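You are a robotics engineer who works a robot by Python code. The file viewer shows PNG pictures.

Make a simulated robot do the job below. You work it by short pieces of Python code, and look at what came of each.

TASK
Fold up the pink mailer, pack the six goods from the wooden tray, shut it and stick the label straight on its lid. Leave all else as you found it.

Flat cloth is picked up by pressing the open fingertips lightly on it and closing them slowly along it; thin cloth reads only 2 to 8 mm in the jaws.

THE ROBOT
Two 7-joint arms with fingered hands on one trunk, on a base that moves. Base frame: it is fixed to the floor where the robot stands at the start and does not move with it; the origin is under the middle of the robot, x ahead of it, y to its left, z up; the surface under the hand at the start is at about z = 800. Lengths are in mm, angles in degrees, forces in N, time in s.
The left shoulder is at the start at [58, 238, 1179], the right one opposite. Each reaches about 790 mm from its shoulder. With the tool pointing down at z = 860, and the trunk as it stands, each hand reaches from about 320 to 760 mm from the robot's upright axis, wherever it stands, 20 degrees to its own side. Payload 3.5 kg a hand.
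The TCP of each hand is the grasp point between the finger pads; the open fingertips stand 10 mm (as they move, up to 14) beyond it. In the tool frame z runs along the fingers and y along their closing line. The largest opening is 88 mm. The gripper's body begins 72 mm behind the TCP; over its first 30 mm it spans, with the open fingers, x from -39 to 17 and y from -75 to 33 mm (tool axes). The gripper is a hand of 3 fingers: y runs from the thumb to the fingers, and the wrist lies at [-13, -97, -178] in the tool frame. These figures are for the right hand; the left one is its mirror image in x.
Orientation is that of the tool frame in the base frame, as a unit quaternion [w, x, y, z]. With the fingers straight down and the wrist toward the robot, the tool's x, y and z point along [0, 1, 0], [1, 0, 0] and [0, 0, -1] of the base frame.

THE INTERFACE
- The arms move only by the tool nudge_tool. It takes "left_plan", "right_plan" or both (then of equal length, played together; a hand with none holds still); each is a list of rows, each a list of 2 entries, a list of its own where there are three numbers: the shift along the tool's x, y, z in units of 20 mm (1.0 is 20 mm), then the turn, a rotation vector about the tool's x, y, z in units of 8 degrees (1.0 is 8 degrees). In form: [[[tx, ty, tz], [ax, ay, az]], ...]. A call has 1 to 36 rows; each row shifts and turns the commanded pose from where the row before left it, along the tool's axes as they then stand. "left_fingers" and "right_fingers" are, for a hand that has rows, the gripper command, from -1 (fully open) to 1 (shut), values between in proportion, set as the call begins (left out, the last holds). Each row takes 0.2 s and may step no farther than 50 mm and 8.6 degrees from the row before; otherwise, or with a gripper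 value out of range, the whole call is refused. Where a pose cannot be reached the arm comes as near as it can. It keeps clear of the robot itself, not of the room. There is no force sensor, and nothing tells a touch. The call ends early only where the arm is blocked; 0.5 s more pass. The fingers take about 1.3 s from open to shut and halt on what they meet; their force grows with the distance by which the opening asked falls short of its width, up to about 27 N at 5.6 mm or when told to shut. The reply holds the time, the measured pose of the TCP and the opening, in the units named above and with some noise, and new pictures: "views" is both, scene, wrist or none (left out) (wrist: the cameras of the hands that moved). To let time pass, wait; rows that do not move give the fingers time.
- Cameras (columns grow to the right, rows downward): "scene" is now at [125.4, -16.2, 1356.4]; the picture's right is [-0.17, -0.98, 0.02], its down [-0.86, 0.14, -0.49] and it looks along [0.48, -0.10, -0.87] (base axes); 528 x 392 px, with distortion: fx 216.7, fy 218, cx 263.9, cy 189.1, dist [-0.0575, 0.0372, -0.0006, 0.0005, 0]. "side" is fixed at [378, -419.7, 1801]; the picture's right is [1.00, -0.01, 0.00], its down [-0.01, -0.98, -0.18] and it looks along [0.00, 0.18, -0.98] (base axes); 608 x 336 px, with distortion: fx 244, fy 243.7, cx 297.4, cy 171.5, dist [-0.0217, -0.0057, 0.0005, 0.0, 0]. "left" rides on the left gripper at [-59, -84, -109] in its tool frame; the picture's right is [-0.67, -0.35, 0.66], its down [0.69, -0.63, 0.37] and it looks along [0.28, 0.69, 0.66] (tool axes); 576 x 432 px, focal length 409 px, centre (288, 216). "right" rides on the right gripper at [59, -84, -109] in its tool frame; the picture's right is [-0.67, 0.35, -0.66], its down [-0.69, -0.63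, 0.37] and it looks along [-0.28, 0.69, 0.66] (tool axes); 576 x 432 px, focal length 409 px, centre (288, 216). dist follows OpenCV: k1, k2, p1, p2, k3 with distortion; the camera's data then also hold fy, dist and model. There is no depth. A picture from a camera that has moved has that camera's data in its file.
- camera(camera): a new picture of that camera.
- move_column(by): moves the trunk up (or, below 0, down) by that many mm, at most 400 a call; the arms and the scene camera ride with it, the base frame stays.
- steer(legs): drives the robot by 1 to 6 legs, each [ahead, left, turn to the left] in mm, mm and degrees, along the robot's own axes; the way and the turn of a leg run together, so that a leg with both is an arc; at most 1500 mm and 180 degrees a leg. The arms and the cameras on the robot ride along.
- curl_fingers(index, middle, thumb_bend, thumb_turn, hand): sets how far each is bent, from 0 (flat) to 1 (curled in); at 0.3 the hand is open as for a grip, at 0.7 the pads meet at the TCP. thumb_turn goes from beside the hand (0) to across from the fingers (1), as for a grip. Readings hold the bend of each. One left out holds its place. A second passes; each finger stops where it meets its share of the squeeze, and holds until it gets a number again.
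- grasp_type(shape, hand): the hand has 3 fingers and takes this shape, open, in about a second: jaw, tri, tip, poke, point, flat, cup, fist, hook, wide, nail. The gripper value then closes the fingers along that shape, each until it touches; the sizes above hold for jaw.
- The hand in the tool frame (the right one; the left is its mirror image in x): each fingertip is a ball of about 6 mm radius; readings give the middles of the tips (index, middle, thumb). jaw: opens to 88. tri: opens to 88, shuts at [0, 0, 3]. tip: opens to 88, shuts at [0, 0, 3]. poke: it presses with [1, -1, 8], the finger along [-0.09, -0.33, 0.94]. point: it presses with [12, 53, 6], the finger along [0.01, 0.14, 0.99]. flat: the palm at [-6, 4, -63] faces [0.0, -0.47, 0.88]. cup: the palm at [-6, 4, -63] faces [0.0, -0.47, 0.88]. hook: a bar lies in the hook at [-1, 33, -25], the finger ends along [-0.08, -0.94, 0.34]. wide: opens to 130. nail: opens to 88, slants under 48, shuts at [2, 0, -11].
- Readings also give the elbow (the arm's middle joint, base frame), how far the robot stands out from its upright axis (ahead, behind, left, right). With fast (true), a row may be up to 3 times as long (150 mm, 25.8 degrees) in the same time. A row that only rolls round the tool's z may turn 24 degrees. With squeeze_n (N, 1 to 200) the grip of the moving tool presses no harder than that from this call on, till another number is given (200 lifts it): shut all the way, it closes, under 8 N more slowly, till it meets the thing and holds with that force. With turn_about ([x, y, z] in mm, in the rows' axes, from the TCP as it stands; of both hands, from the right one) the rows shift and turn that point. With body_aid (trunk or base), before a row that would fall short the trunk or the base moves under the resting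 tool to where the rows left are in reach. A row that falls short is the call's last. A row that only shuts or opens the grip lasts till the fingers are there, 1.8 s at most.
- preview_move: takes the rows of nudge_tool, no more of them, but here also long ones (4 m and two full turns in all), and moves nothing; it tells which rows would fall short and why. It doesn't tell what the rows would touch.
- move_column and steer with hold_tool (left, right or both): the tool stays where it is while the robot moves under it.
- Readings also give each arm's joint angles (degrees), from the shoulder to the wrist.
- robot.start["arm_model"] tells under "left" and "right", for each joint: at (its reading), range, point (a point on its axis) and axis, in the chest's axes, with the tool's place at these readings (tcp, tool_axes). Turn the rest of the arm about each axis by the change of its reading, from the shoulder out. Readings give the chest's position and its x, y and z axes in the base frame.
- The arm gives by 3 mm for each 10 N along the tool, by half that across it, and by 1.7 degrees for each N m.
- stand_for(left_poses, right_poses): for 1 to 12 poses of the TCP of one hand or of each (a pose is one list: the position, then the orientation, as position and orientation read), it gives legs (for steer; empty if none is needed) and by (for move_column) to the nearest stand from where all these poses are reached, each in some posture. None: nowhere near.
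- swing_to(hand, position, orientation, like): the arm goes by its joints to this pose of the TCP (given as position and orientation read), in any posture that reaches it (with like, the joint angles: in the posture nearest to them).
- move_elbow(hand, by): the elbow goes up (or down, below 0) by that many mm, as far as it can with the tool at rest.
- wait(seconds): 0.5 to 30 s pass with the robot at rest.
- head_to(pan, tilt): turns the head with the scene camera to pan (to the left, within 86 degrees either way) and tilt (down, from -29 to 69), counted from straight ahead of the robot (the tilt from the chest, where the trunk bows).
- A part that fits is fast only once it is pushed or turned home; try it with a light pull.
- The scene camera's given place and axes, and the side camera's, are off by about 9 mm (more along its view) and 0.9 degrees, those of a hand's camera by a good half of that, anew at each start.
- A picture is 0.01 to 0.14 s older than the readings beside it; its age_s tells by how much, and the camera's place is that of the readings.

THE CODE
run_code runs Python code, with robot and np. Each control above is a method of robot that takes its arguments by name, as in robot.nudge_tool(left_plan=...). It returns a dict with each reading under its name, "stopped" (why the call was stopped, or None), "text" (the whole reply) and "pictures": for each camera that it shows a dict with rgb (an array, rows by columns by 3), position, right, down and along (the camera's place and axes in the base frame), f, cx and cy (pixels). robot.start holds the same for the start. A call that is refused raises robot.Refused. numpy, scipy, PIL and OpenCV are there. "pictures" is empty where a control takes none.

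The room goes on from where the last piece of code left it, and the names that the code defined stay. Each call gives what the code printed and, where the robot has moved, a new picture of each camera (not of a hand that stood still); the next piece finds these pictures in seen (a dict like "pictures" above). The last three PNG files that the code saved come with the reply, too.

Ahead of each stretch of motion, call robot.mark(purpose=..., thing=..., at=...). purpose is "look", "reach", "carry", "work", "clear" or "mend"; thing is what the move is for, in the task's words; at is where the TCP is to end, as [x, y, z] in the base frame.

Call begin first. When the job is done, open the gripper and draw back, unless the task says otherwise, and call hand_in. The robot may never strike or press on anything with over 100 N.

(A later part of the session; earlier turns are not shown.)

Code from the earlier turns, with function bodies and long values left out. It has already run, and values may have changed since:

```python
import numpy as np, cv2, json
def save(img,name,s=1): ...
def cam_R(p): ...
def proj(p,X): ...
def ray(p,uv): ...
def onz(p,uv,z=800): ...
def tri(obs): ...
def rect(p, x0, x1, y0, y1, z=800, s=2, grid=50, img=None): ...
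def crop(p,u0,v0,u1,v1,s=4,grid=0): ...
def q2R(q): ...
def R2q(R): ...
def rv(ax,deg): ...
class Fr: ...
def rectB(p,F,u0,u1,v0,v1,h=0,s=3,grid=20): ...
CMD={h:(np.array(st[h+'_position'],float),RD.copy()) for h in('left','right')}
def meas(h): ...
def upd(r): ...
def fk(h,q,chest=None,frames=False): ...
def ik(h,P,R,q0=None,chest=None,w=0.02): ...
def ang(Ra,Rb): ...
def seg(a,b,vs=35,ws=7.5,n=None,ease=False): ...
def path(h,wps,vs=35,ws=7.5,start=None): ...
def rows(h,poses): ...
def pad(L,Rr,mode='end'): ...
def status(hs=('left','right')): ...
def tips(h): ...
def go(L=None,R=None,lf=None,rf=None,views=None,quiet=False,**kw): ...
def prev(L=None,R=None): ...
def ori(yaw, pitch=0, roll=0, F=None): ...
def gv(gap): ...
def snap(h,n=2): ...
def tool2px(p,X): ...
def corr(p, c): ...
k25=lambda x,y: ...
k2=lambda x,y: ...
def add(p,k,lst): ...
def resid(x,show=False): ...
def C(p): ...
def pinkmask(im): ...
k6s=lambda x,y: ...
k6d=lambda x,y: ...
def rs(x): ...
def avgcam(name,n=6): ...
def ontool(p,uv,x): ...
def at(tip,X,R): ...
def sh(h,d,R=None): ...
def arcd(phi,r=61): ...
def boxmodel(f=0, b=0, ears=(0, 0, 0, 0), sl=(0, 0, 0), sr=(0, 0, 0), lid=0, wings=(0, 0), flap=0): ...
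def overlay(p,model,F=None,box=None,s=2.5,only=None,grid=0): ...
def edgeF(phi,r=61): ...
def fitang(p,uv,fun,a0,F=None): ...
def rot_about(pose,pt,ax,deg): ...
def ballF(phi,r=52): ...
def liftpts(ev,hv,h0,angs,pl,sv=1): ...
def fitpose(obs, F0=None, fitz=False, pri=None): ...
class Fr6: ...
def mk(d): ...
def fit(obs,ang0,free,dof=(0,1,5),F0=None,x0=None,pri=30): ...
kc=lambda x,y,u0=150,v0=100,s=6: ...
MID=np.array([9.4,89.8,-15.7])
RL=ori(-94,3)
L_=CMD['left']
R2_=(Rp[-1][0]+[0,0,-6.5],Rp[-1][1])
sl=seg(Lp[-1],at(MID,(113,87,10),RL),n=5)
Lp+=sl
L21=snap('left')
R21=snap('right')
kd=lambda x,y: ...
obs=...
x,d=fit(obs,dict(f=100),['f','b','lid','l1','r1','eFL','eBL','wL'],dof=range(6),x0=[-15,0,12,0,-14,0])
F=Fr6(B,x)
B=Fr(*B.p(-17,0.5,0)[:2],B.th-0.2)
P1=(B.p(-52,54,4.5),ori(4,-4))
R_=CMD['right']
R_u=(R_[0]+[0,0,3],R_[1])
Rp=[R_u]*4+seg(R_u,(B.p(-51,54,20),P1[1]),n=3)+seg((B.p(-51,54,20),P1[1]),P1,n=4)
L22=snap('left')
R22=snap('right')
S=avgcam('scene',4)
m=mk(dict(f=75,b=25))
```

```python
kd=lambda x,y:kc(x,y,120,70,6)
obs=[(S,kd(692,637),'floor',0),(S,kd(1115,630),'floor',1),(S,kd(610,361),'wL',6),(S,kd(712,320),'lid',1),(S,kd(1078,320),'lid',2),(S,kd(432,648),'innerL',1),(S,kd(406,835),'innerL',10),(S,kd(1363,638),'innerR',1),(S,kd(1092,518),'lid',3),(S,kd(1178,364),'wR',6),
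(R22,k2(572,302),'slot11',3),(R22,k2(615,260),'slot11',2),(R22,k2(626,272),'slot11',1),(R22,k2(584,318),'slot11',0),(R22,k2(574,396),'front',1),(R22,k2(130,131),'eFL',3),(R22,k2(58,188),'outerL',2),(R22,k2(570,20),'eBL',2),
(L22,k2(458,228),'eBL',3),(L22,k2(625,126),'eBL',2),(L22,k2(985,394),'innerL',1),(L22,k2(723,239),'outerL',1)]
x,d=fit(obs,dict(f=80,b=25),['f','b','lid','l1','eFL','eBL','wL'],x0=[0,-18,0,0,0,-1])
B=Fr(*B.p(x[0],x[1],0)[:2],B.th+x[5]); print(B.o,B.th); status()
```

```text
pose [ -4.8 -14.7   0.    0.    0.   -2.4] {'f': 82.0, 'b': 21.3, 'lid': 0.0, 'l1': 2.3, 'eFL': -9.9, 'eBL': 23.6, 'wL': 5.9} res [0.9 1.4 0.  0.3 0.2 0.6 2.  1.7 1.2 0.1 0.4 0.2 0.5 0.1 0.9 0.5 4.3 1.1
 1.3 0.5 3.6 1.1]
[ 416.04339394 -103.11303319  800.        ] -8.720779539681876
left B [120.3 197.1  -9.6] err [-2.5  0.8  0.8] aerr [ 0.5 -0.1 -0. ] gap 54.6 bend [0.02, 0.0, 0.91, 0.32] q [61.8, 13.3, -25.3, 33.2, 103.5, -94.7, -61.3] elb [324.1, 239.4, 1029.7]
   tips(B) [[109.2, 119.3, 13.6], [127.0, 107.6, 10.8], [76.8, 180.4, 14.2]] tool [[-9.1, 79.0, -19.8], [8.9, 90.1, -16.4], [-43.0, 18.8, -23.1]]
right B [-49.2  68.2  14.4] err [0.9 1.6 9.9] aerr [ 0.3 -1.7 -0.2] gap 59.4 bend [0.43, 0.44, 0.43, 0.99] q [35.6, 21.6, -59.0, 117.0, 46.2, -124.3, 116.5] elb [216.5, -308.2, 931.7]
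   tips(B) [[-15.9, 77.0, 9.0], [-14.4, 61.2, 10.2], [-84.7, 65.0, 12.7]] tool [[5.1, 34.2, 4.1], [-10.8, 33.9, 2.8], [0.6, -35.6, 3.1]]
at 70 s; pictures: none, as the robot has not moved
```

```python
RL0=CMD['left'][1]; fdir=RL0@np.array([0,0.88,0.47])
def sweep(th,r,v,roll,yaw=0):
    t=np.radians(th); R=rv([0,0,1],yaw)@rv(fdir,-roll)@RL0
    return at(MID,(56.5+r*np.cos(t),v,r*np.sin(t)),R)
print(B.inv(CMD['left'][0]+RL0@MID))
spec=[(11,73,104,0),(16,71,99,0),(22,69,95,4),(29,66,92,11),(36,63,90,18),(43,61,89,25),(50,59,89,32),(57,57,89,39),(64,55,89,46),(71,54,89,53),(77,53,89,60),(82,53,89,66)]
Lp=[sweep(*s_) for s_ in spec]
for T in(Lp[3],Lp[7],Lp[-1],sweep(116,52,89,70)):
    q,e1,e2=ik('left',*T); print(q.round(),round(e1,1),B.inv(fk('left',q,frames=True)[2][3:]).round().tolist(),'thumb',B.inv(T[0]+T[1]@np.array([-43,18.8,-23])).round())
robot.mark(purpose='work',thing='pink mailer: fold the back wall up',at=list(Lp[-1][0]))
prev(Lp,None); r=go(Lp,None); status(['right'])
L23=snap('left');R23=snap('right'); S=avgcam('scene',4); m=mk(dict(f=82,b=90))
save(overlay(S,m,None,(120,40,370,240),5),'b.png'); save(overlay(L23,m,s=2),'a.png')
```

```text
[130.08839222 107.29872583  10.        ]
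[  61.   14.  -27.   39.  108. -102.  -43.] 0.0 [[-148.0, 330.0, 228.0], [-57.0, 328.0, 198.0], [133.0, 287.0, 183.0], [127.0, 252.0, 141.0]] thumb [ 59. 160.  45.]
[  61.   17.  -34.   42.  126. -113.  -10.] 0.0 [[-149.0, 343.0, 231.0], [-58.0, 339.0, 202.0], [130.0, 289.0, 187.0], [114.0, 252.0, 150.0]] thumb [ 31. 145.  87.]
[  61.   21.  -43.   44.  146. -117.   16.] 0.0 [[-154.0, 360.0, 230.0], [-63.0, 355.0, 200.0], [121.0, 298.0, 172.0], [98.0, 257.0, 143.0]] thumb [ 19. 134. 114.]
[  57.   27.  -49.   57.  149. -109.   19.] 0.0 [[-174.0, 394.0, 220.0], [-83.0, 379.0, 191.0], [92.0, 299.0, 163.0], [69.0, 258.0, 135.0]] thumb [ -9. 133. 111.]
every row is in reach
left fingertips at the last pose, as now bent (base frame): [[483.0, -19.0, 874.0], [492.0, -22.0, 853.0], [454.0, 28.0, 917.0]]
t 72.7
left B [  9.7 162.   73.7] err [-0.7  0.6  3.7] aerr [ 0.6 -0.1  0.8] gap 55.1 bend [0.0, 0.0, 0.9, 0.32] q [57.6, 19.6, -34.1, 48.5, 140.2, -120.9, 21.6] elb [311.3, 274.2, 1013.6]
   tips(B) [[56.3, 89.8, 79.7], [64.9, 90.7, 56.1], [17.4, 134.6, 118.1]] tool [[-14.1, 82.0, -22.0], [9.2, 89.8, -16.7], [-44.1, 18.0, -22.6]]
right B [-49.8  67.5  14.4] err [0.3 0.9 9.9] aerr [ 0.1 -1.8 -0.5] gap 59.8 bend [0.41, 0.45, 0.43, 0.99] q [35.5, 21.4, -59.1, 117.0, 46.5, -125.2, 117.1] elb [214.4, -306.1, 927.6]
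   tips(B) [[-12.3, 77.4, 8.8], [-14.2, 62.1, 10.5], [-85.3, 64.4, 12.7]] tool [[5.9, 38.5, 4.1], [-9.1, 34.9, 2.6], [0.6, -35.6, 3.1]]
at 73 s; pictures: scene, left, side, b.png, a.png
```

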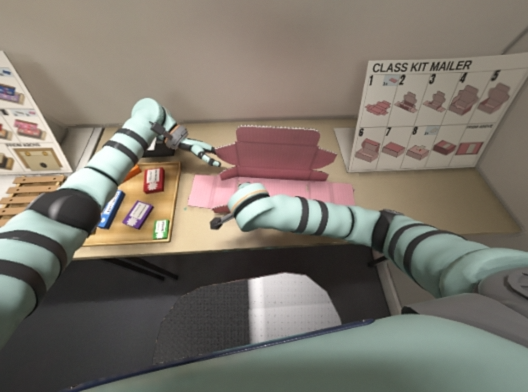

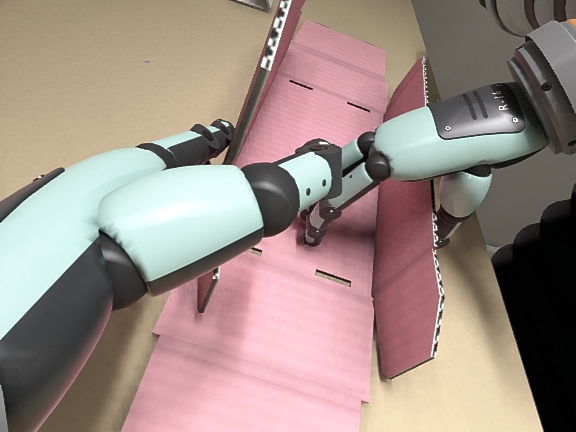

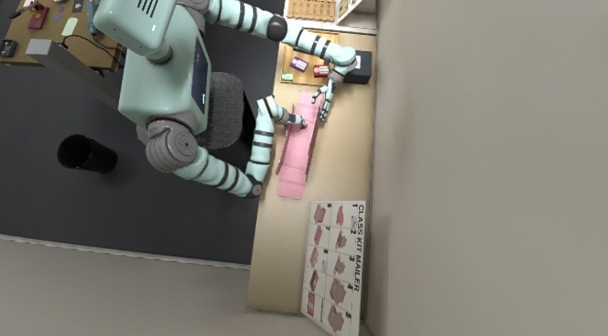

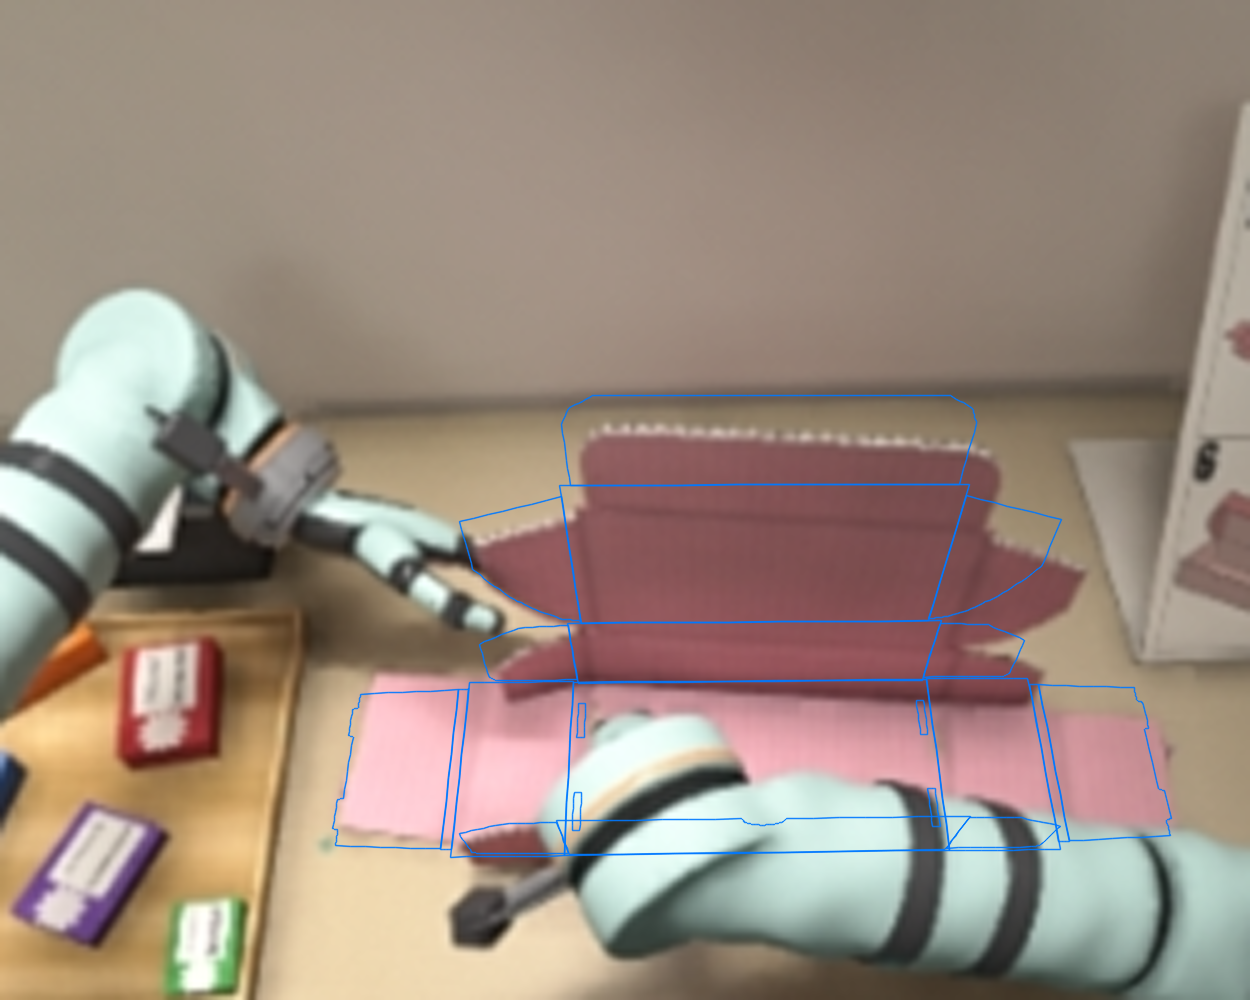

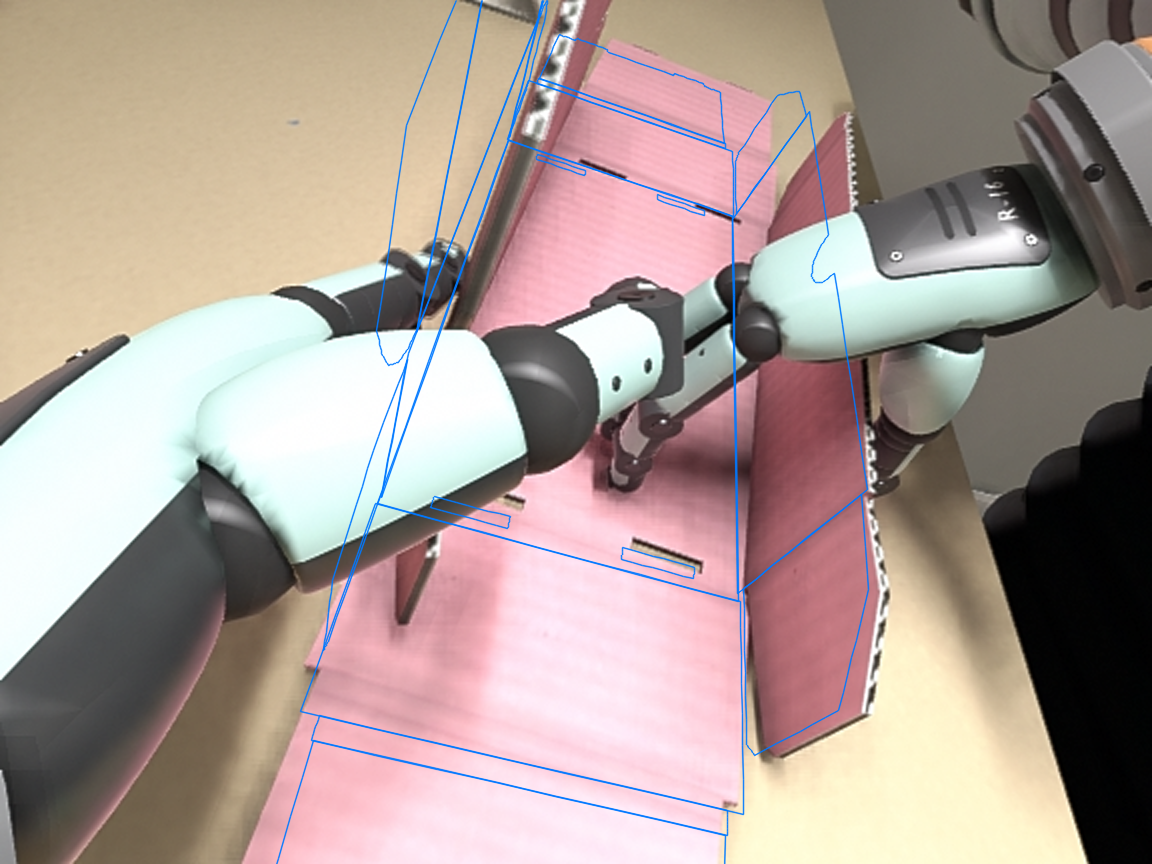

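```python
kd=lambda x,y:kc(x,y,120,40,5)
obs=[(S,kd(374,676),'innerL',1),(S,kd(342,828),'innerL',10),(S,kd(1158,716),'innerR',1),(S,kd(473,545),'wL',6),(S,kd(1084,572),'wR',6),(S,kd(581,508),'lid',1),(S,kd(992,528),'lid',2),(S,kd(1042,674),'eBR',3),
(L23,k2(633,539),'slot-11',0),(L23,k2(703,563),'slot-11',1),(L23,k2(702,573),'slot-11',2),(L23,k2(580,160),'slot1-1',2),(L23,k2(626,176),'slot1-1',3),(L23,k2(697,204),'slot-1-1',3),(L23,k2(741,219),'slot-1-1',2),(L23,k2(304,664),'outerL',1),(L23,k2(868,712),'eFL',3),(L23,k2(402,622),'eBL',2),(L23,k2(850,114),'eFR',4)]
x,d=fit(obs,dict(f=80,b=90,eBL=20,eFL=-9,eFR=-9),['f','b','lid','eFL','eBL','wL'],x0=[-3,-3,0,0,0,-3])
B=Fr(*B.p(x[0],x[1],0)[:2],B.th+x[5]); print(B.o,B.th); status(); ANG=d
save(overlay(L23,mk(d),s=2),'a.png')
```

```text
pose [-10.6  -5.2   0.    0.    0.   -4.6] {'f': 81.4, 'b': 90.8, 'lid': 4.1, 'eFL': -11.2, 'eBL': 19.9, 'wL': 8.0} res [2.1 1.2 3.6 0.9 1.9 1.1 1.4 1.3 0.4 0.3 0.5 0.6 0.3 0.6 0.4 0.9 1.1 0.3
 0.4]
[ 404.81662113 -106.61055958  800.        ] -13.285181457217597
left B [  6.9 168.2  73.7] err [-0.8  0.5  3.7] aerr [ 0.7 -0.   0.8] gap 55.1 bend [0.0, 0.0, 0.9, 0.32] q [57.6, 19.6, -34.1, 48.5, 140.2, -120.9, 21.6] elb [311.3, 274.2, 1013.6]
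   tips(B) [[59.1, 100.0, 79.7], [67.6, 101.6, 56.1], [16.8, 141.6, 118.1]] tool [[-14.1, 82.0, -22.0], [9.2, 89.8, -16.7], [-44.1, 18.0, -22.6]]
right B [-44.9  69.4  14.4] err [0.2 0.9 9.9] aerr [ 0.2 -1.8 -0.5] gap 59.8 bend [0.41, 0.45, 0.43, 0.99] q [35.5, 21.4, -59.1, 117.0, 46.5, -125.2, 117.1] elb [214.4, -306.1, 927.6]
   tips(B) [[-8.3, 82.2, 8.8], [-9.0, 66.8, 10.5], [-80.1, 63.4, 12.7]] tool [[5.9, 38.5, 4.1], [-9.1, 34.9, 2.6], [0.6, -35.6, 3.1]]
at 73 s; pictures: a.png
```

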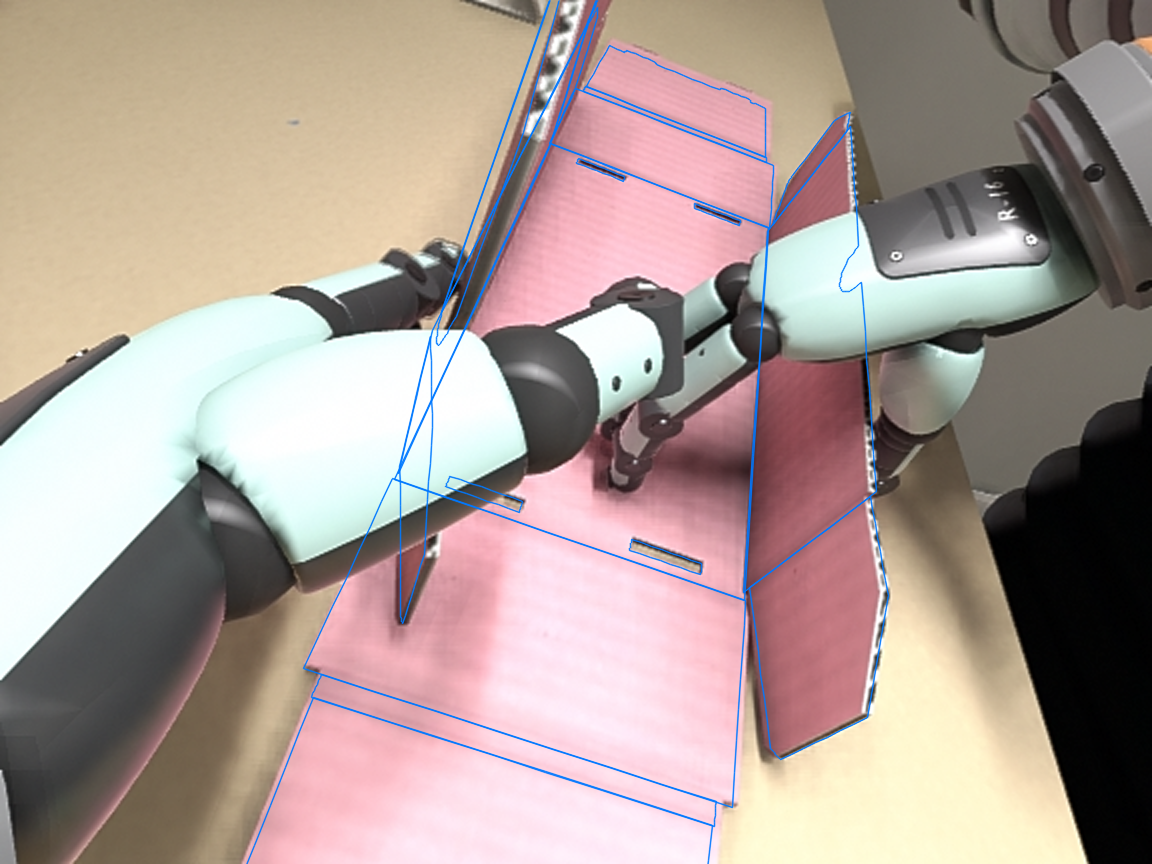

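```python
RL1=CMD['left'][1]
def sw2(th,r,v,R=None):
    t=np.radians(th); return at(MID,(56.5+r*np.cos(t),v,r*np.sin(t)-2.5),RL1 if R is None else R)
Lp=[sw2(*s_) for s_ in((84,54,99),(91,52,97),(98,51,96),(104,50,95),(108,50,95),(109,50,95))]
robot.mark(purpose='work',thing='pink mailer: crease the back wall past upright',at=list(Lp[-1][0]))
prev(Lp,None); r=go(Lp+[Lp[-1]]*5,None); status(['right'])
L24=snap('left');R24=snap('right'); S=avgcam('scene',4); m=mk(dict(ANG,b=116,lid=0))
save(overlay(S,m,None,(120,40,370,240),5),'b.png'); save(overlay(L24,m,s=2),'a.png')
```

```text
every row is in reach
left fingertips at the last pose, as now bent (base frame): [[457.0, -22.0, 872.0], [466.0, -22.0, 848.0], [427.0, 30.0, 909.0]]
t 75.4
left B [-17.7 163.1  66.9] err [1.1 0.2 4.6] aerr [-0.2 -0.4  1.5] gap 50.6 bend [0.02, 0.01, 0.94, 0.31] q [52.0, 23.0, -35.5, 59.6, 139.3, -115.8, 22.9] elb [293.9, 300.9, 1000.8]
   tips(B) [[30.9, 95.2, 78.4], [40.3, 96.9, 52.6], [-8.3, 136.5, 111.2]] tool [[-19.3, 79.4, -20.7], [6.2, 87.7, -14.9], [-44.1, 18.5, -21.7]]
right B [-45.9  69.9  15.4] err [-0.8  1.5 10.9] aerr [ 0.2 -2.  -0.3] gap 58.5 bend [0.44, 0.43, 0.43, 0.99] q [35.6, 21.4, -59.1, 117.3, 46.4, -125.4, 117.1] elb [215.9, -309.1, 927.9]
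   tips(B) [[-13.4, 80.9, 11.9], [-9.0, 67.6, 11.6], [-81.1, 63.9, 13.6]] tool [[4.8, 34.1, 2.3], [-9.1, 36.0, 2.6], [0.6, -35.6, 3.1]]
at 76 s; pictures: scene, left, side, b.png, a.png
```

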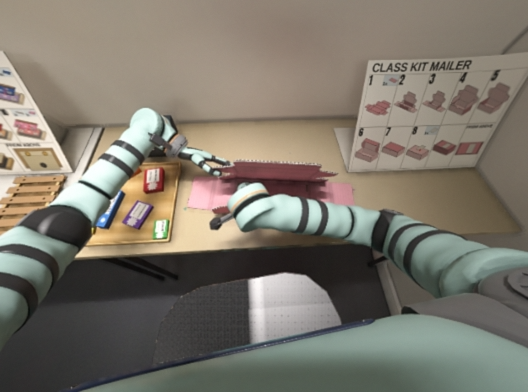

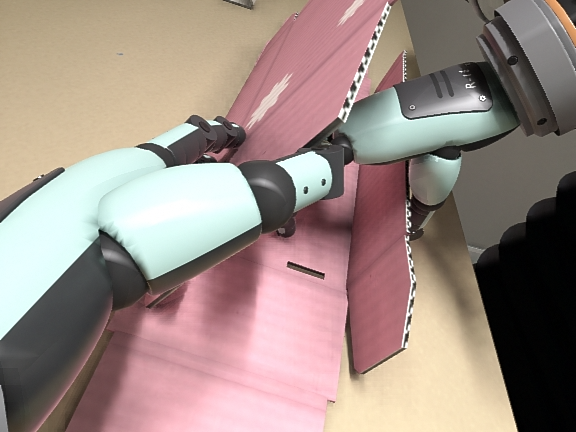

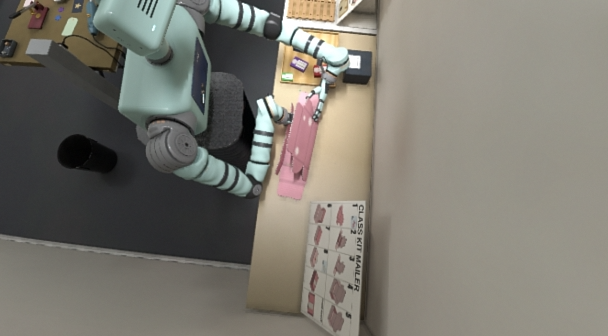

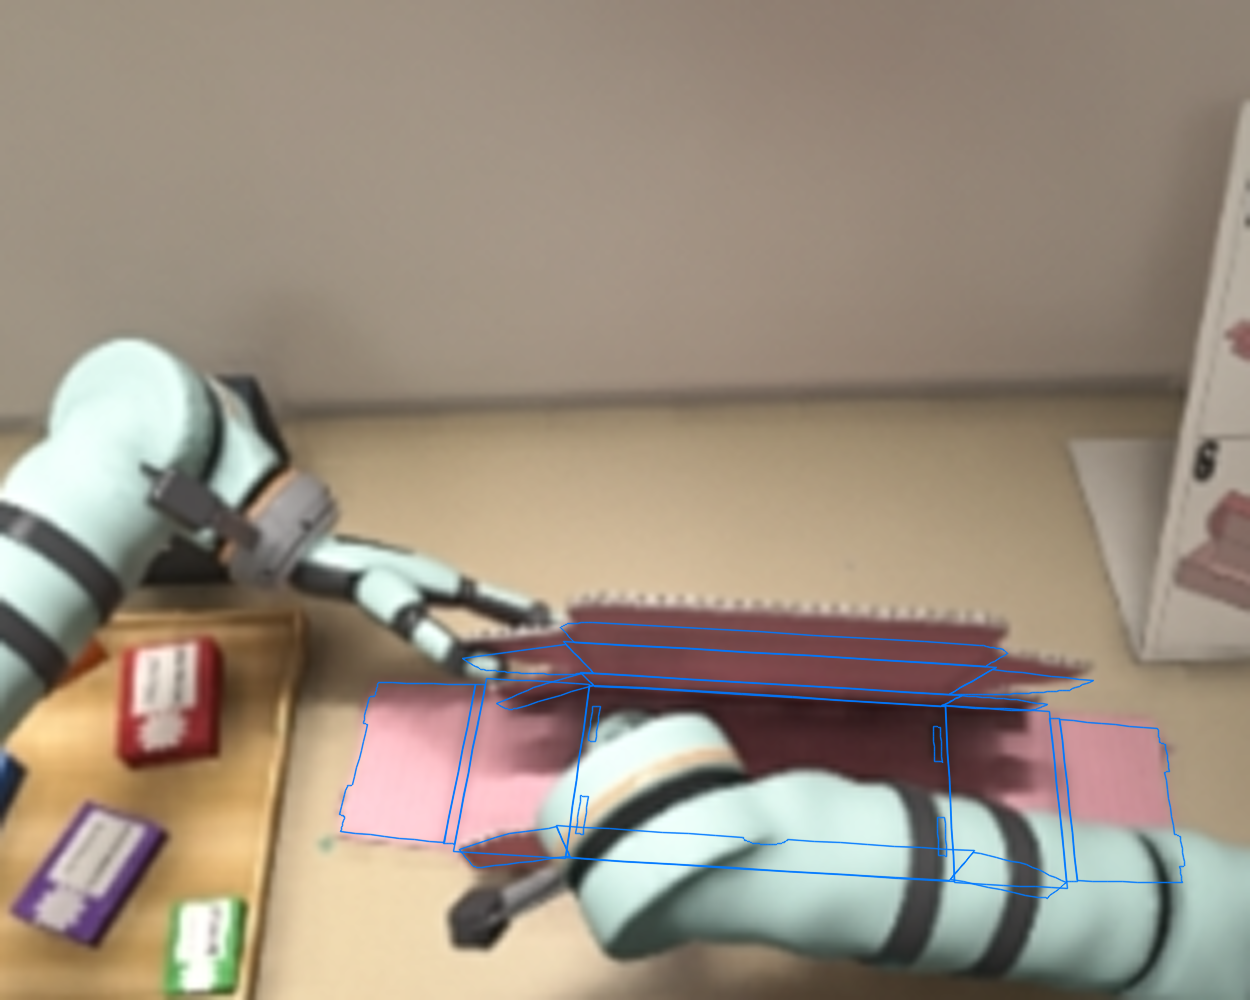

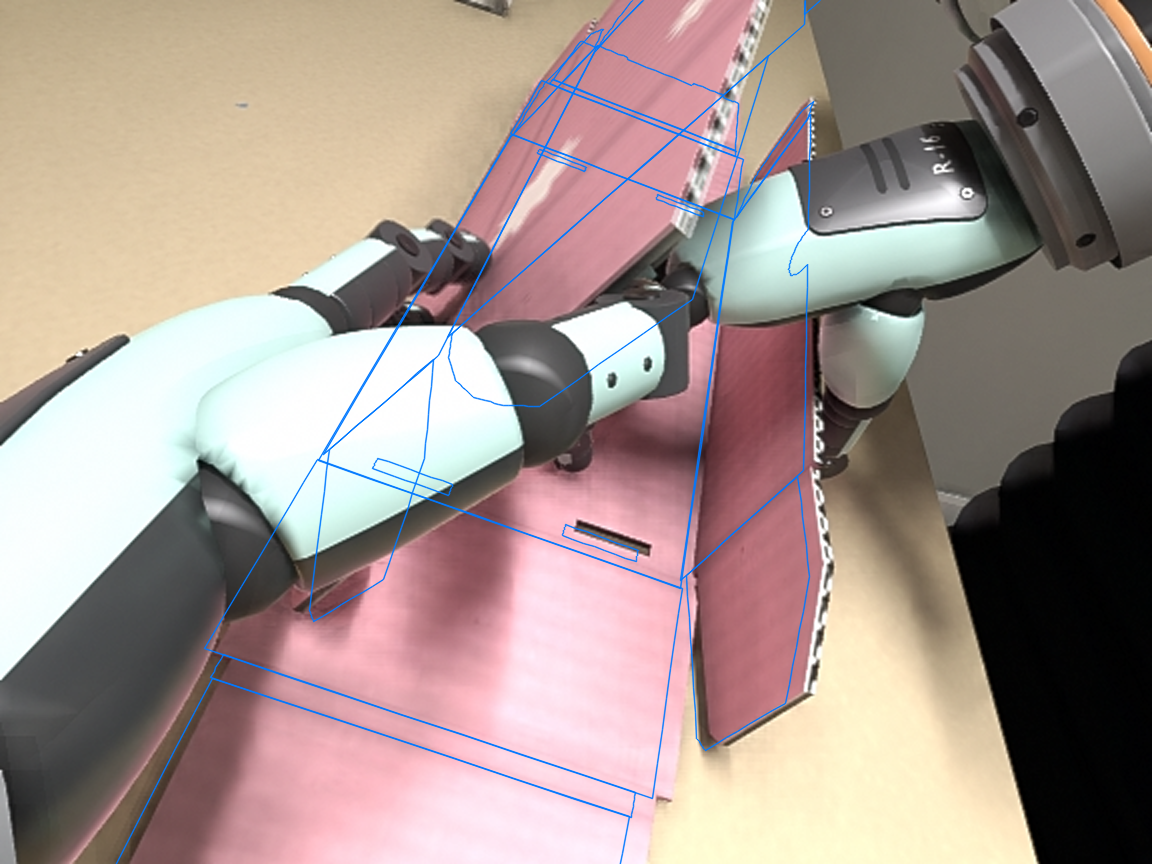

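```python
Lp=[CMD['left']]*10+[sw2(*s_) for s_ in((102,51,97),(92,53,99),(80,55,102),(68,57,106),(57,58,112),(48,58,120))]
robot.mark(purpose='clear',thing='pink mailer: let the back wall spring back',at=list(Lp[-1][0]))
prev(Lp,None); r=go(Lp,None); status(['right'])
L25=snap('left');R25=snap('right'); S=avgcam('scene',4); m=mk(dict(ANG,b=65,lid=0))
save(overlay(S,m,None,(120,40,370,240),5),'b.png'); save(overlay(L25,m,s=2),'a.png'); save(overlay(R25,m,s=2),'c.png')
```

```text
left hand would fall short: row 16 (row 16: the arm is stretched; short by 4.0 mm and 0.0 degrees; the last pose is in reach with the trunk moved by -100.0 mm; with body_aid the robot looks for a place from which the rows are in reach)
left fingertips at the last pose, as now bent (base frame): [[512.0, -7.0, 866.0], [521.0, -9.0, 844.0], [486.0, 41.0, 905.0]]
t 79.4
left B [ 32.8 185.   62.9] err [-3.6 -2.9  4.7] aerr [-0.1 -0.   0.1] gap 58.2 bend [0.0, 0.0, 0.91, 0.31] q [71.3, 11.0, -33.7, 12.4, 141.1, -126.6, 4.6] elb [339.4, 213.0, 1073.1]
   tips(B) [[87.1, 118.9, 64.9], [91.1, 117.6, 45.8], [42.9, 159.1, 106.8]] tool [[-7.9, 82.2, -22.7], [8.9, 89.0, -15.4], [-43.0, 18.2, -22.7]]
right B [-45.5  71.1  14. ] err [-0.4  2.6  9.5] aerr [ 0.2 -1.8 -0.3] gap 59.8 bend [0.44, 0.42, 0.43, 0.99] q [35.7, 21.6, -59.3, 116.9, 46.4, -124.6, 116.7] elb [218.0, -309.3, 931.5]
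   tips(B) [[-11.6, 82.0, 9.0], [-8.0, 68.3, 9.9], [-80.6, 65.0, 12.3]] tool [[4.5, 35.5, 3.6], [-9.7, 36.4, 2.7], [0.6, -35.6, 3.1]]
at 80 s; pictures: scene, left, side, b.png, a.png, c.png
```

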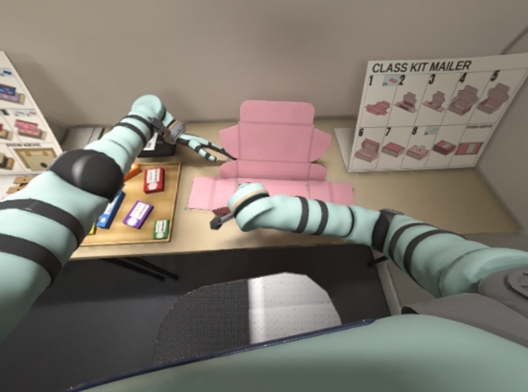

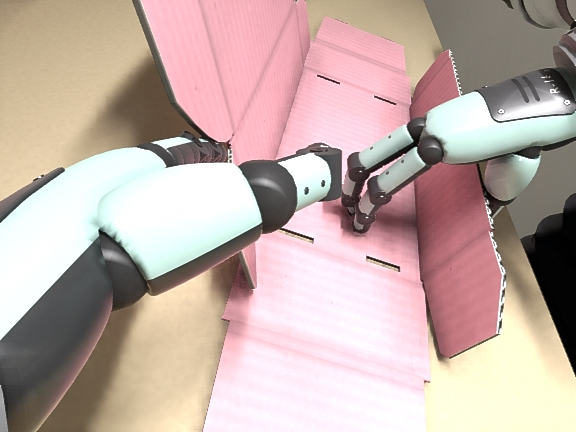

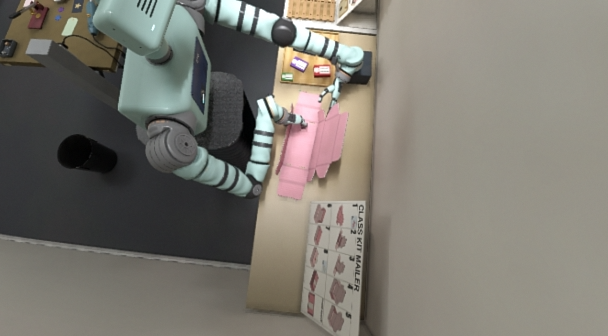

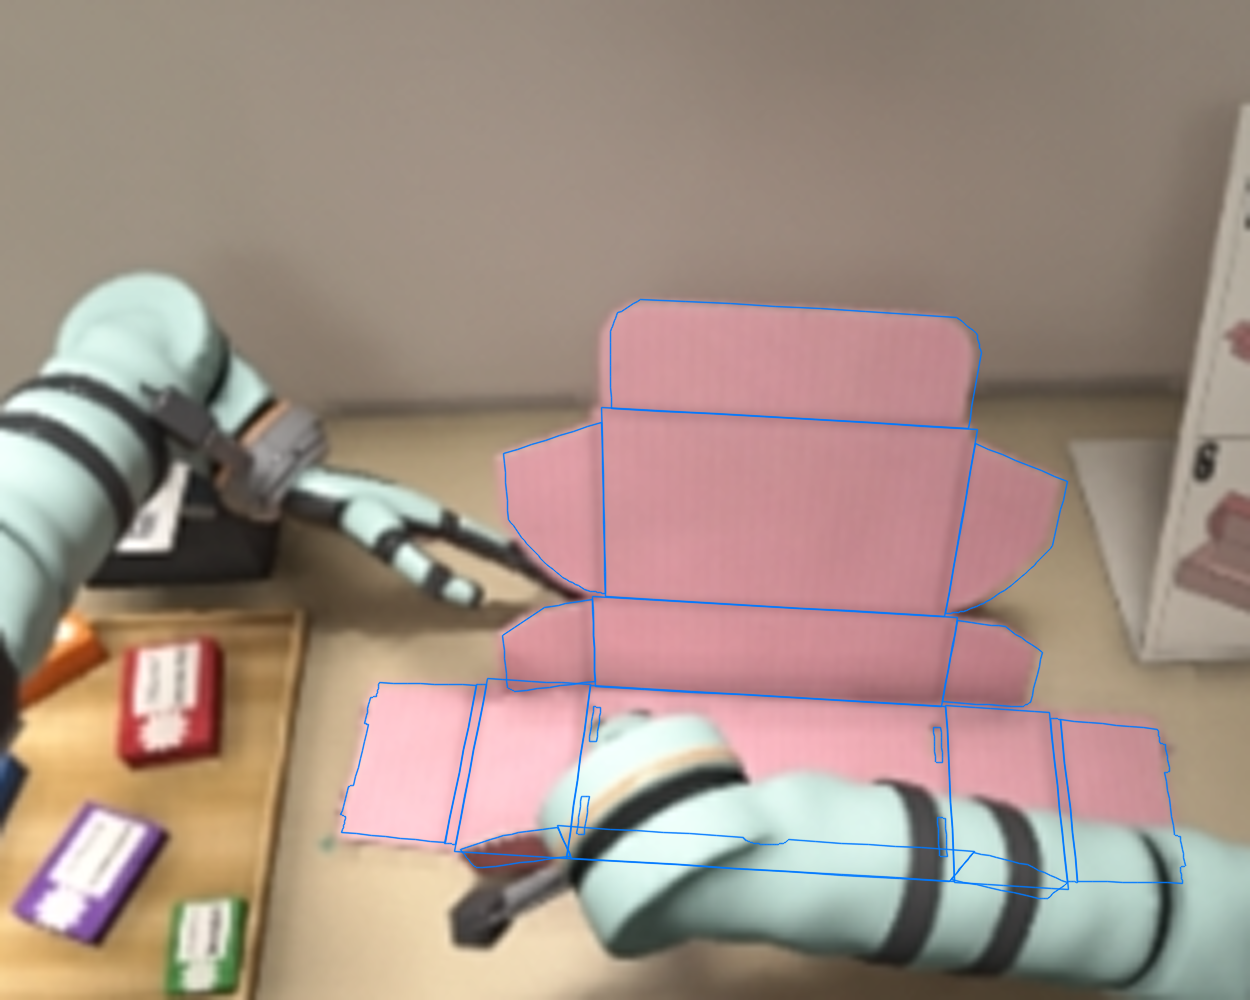

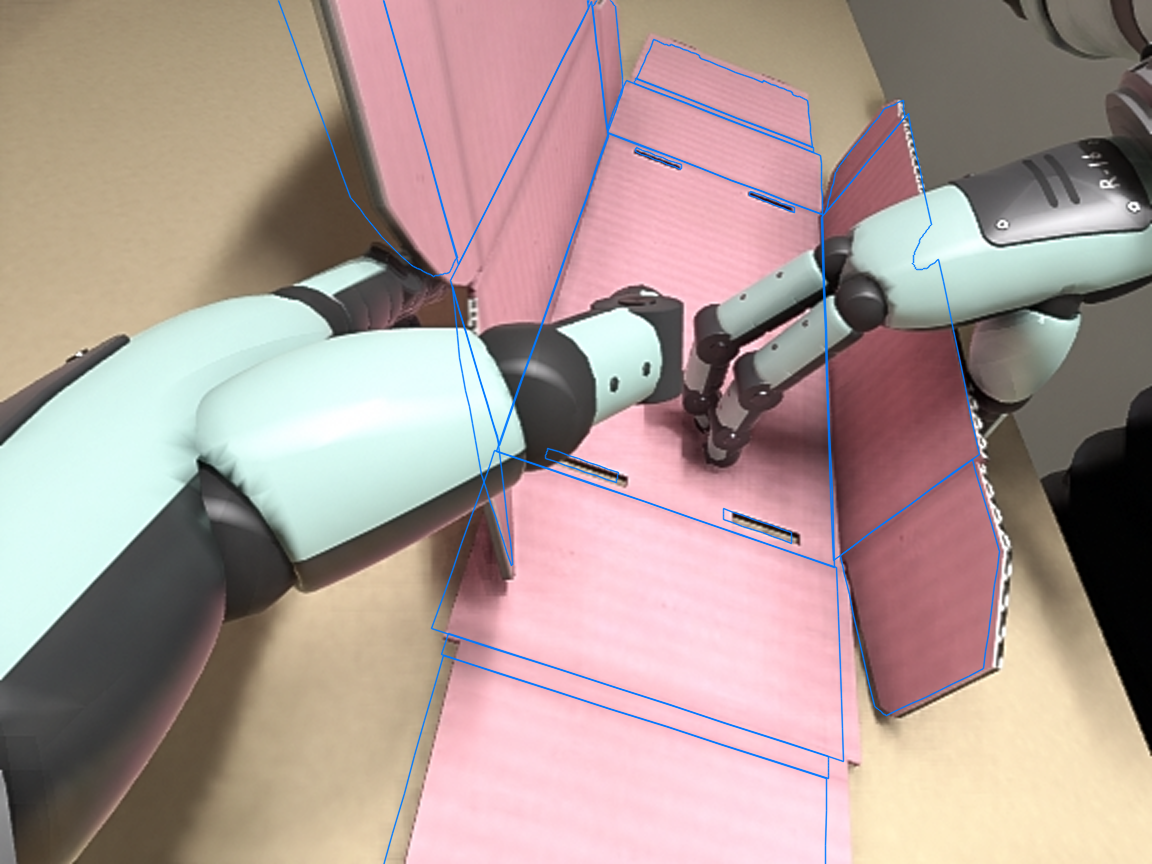

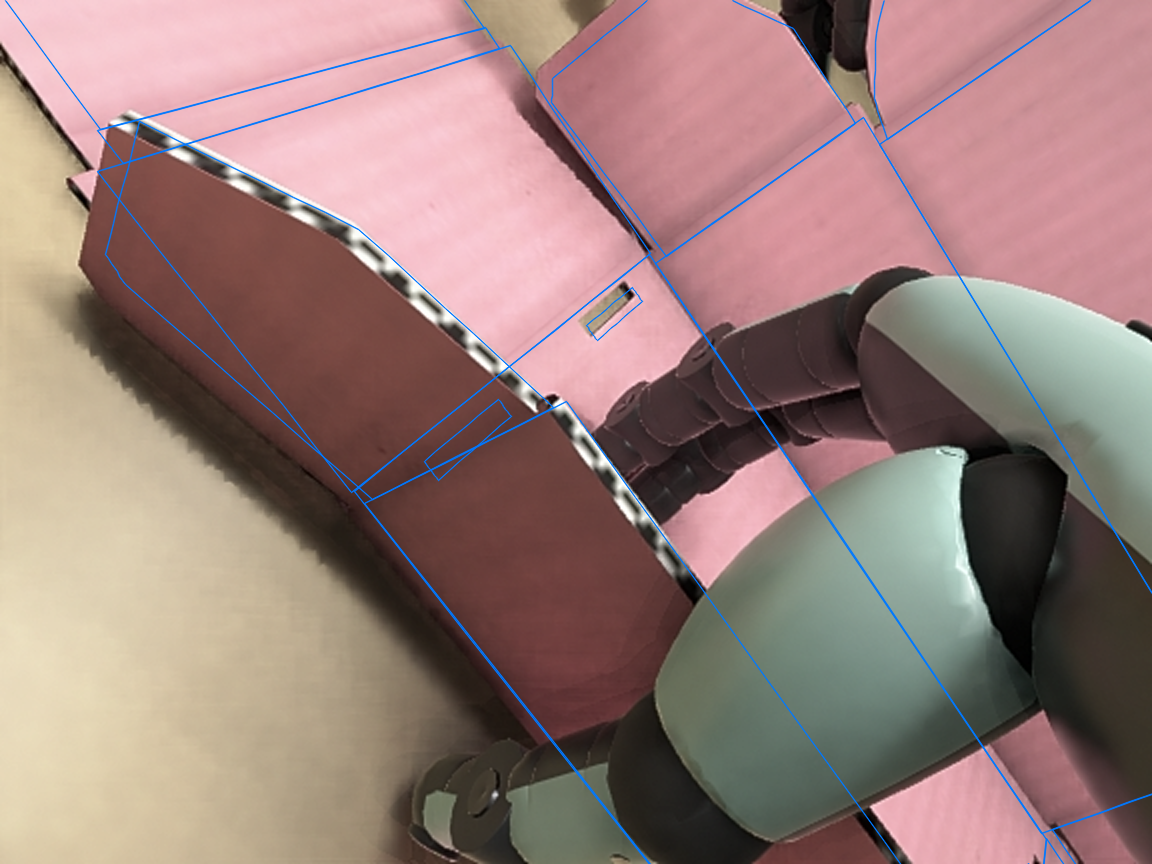

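```python
def earball(which,wall,e,s=40,t=25,off=7.5):
    su=-1 if which[0]=='F' else 1; sv=1 if which[1]=='L' else -1
    w=np.radians(wall); e=np.radians(e)
    up=np.array([su*np.cos(w),0,np.sin(w)]); inn=np.array([-su*np.sin(w),0,np.cos(w)]); out=np.array([0,sv,0.])
    dirv=np.cos(e)*out+np.sin(e)*inn; nrm=np.sin(e)*out-np.cos(e)*inn
    return np.array([su*56.5,sv*104.5,1.])+t*up+s*dirv+off*nrm
RL2=rv([0,0,1],6)@RL1
T=at(MID,earball('BL',60,5,44,26,12),RL2); print(earball('BL',60,5,44,26,12))
Lp=path('left',[at(MID,(94,138,38),rv([0,0,1],4)@RL1)+(10,),T+(10,)])
G=(B.p(-67,-15,38),ori(2,0))
Rp=path('right',[(B.p(-52,66,26),ori(5,-2),12),(B.p(-64,30,38),ori(3,0),20),(G[0],G[1],20)])
robot.mark(purpose='reach',thing='pink mailer: front wall (right hand), back left ear (left hand)',at=list(G[0]))
prev(Lp,Rp); r=go(Lp,Rp)
L26=snap('left');R26=snap('right'); S=avgcam('scene',4); m=mk(dict(ANG,b=60,lid=0,f=72))
save(overlay(S,m,None,(120,40,370,240),5),'b.png'); save(overlay(L26,m,s=2),'a.png'); save(overlay(R26,m,s=2),'c.png')
```

```text
[ 76.53167915 149.37843563  19.45691865]
every row is in reach
left fingertips at the last pose, as now bent (base frame): [[502.0, 26.0, 837.0], [509.0, 21.0, 825.0], [465.0, 68.0, 885.0]]
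right fingertips at the last pose, as now bent (base frame): [[370.0, -105.0, 834.0], [369.0, -120.0, 835.0], [300.0, -97.0, 835.0]]
t 81.5
left B [  7.5 209.   41.7] err [-3.3 -1.7  4.7] aerr [-0.3  0.1 -0.2] gap 56.2 bend [0.0, 0.0, 0.92, 0.3] q [55.1, 22.6, -33.5, 43.8, 139.8, -118.2, 14.6] elb [303.4, 293.5, 1010.3]
   tips(B) [[65.1, 148.2, 44.6], [72.1, 147.6, 24.7], [20.2, 184.4, 85.6]] tool [[-9.7, 80.7, -20.7], [8.9, 89.0, -15.4], [-43.0, 18.2, -22.7]]
right B [-67.2 -13.9  37.8] err [-0.2  1.1 -0.2] aerr [0.2 0.1 0. ] gap 59.8 bend [0.43, 0.43, 0.43, 0.99] q [22.7, 28.6, -52.9, 134.6, 47.6, -139.4, 125.0] elb [154.4, -354.9, 911.6]
   tips(B) [[-31.9, -8.2, 34.2], [-32.3, -22.1, 34.7], [-102.8, -14.5, 34.8]] tool [[4.5, 35.5, 3.6], [-9.4, 34.6, 3.0], [0.6, -35.6, 3.1]]
at 82 s; pictures: scene, right, left, side, b.png, a.png, c.png
```

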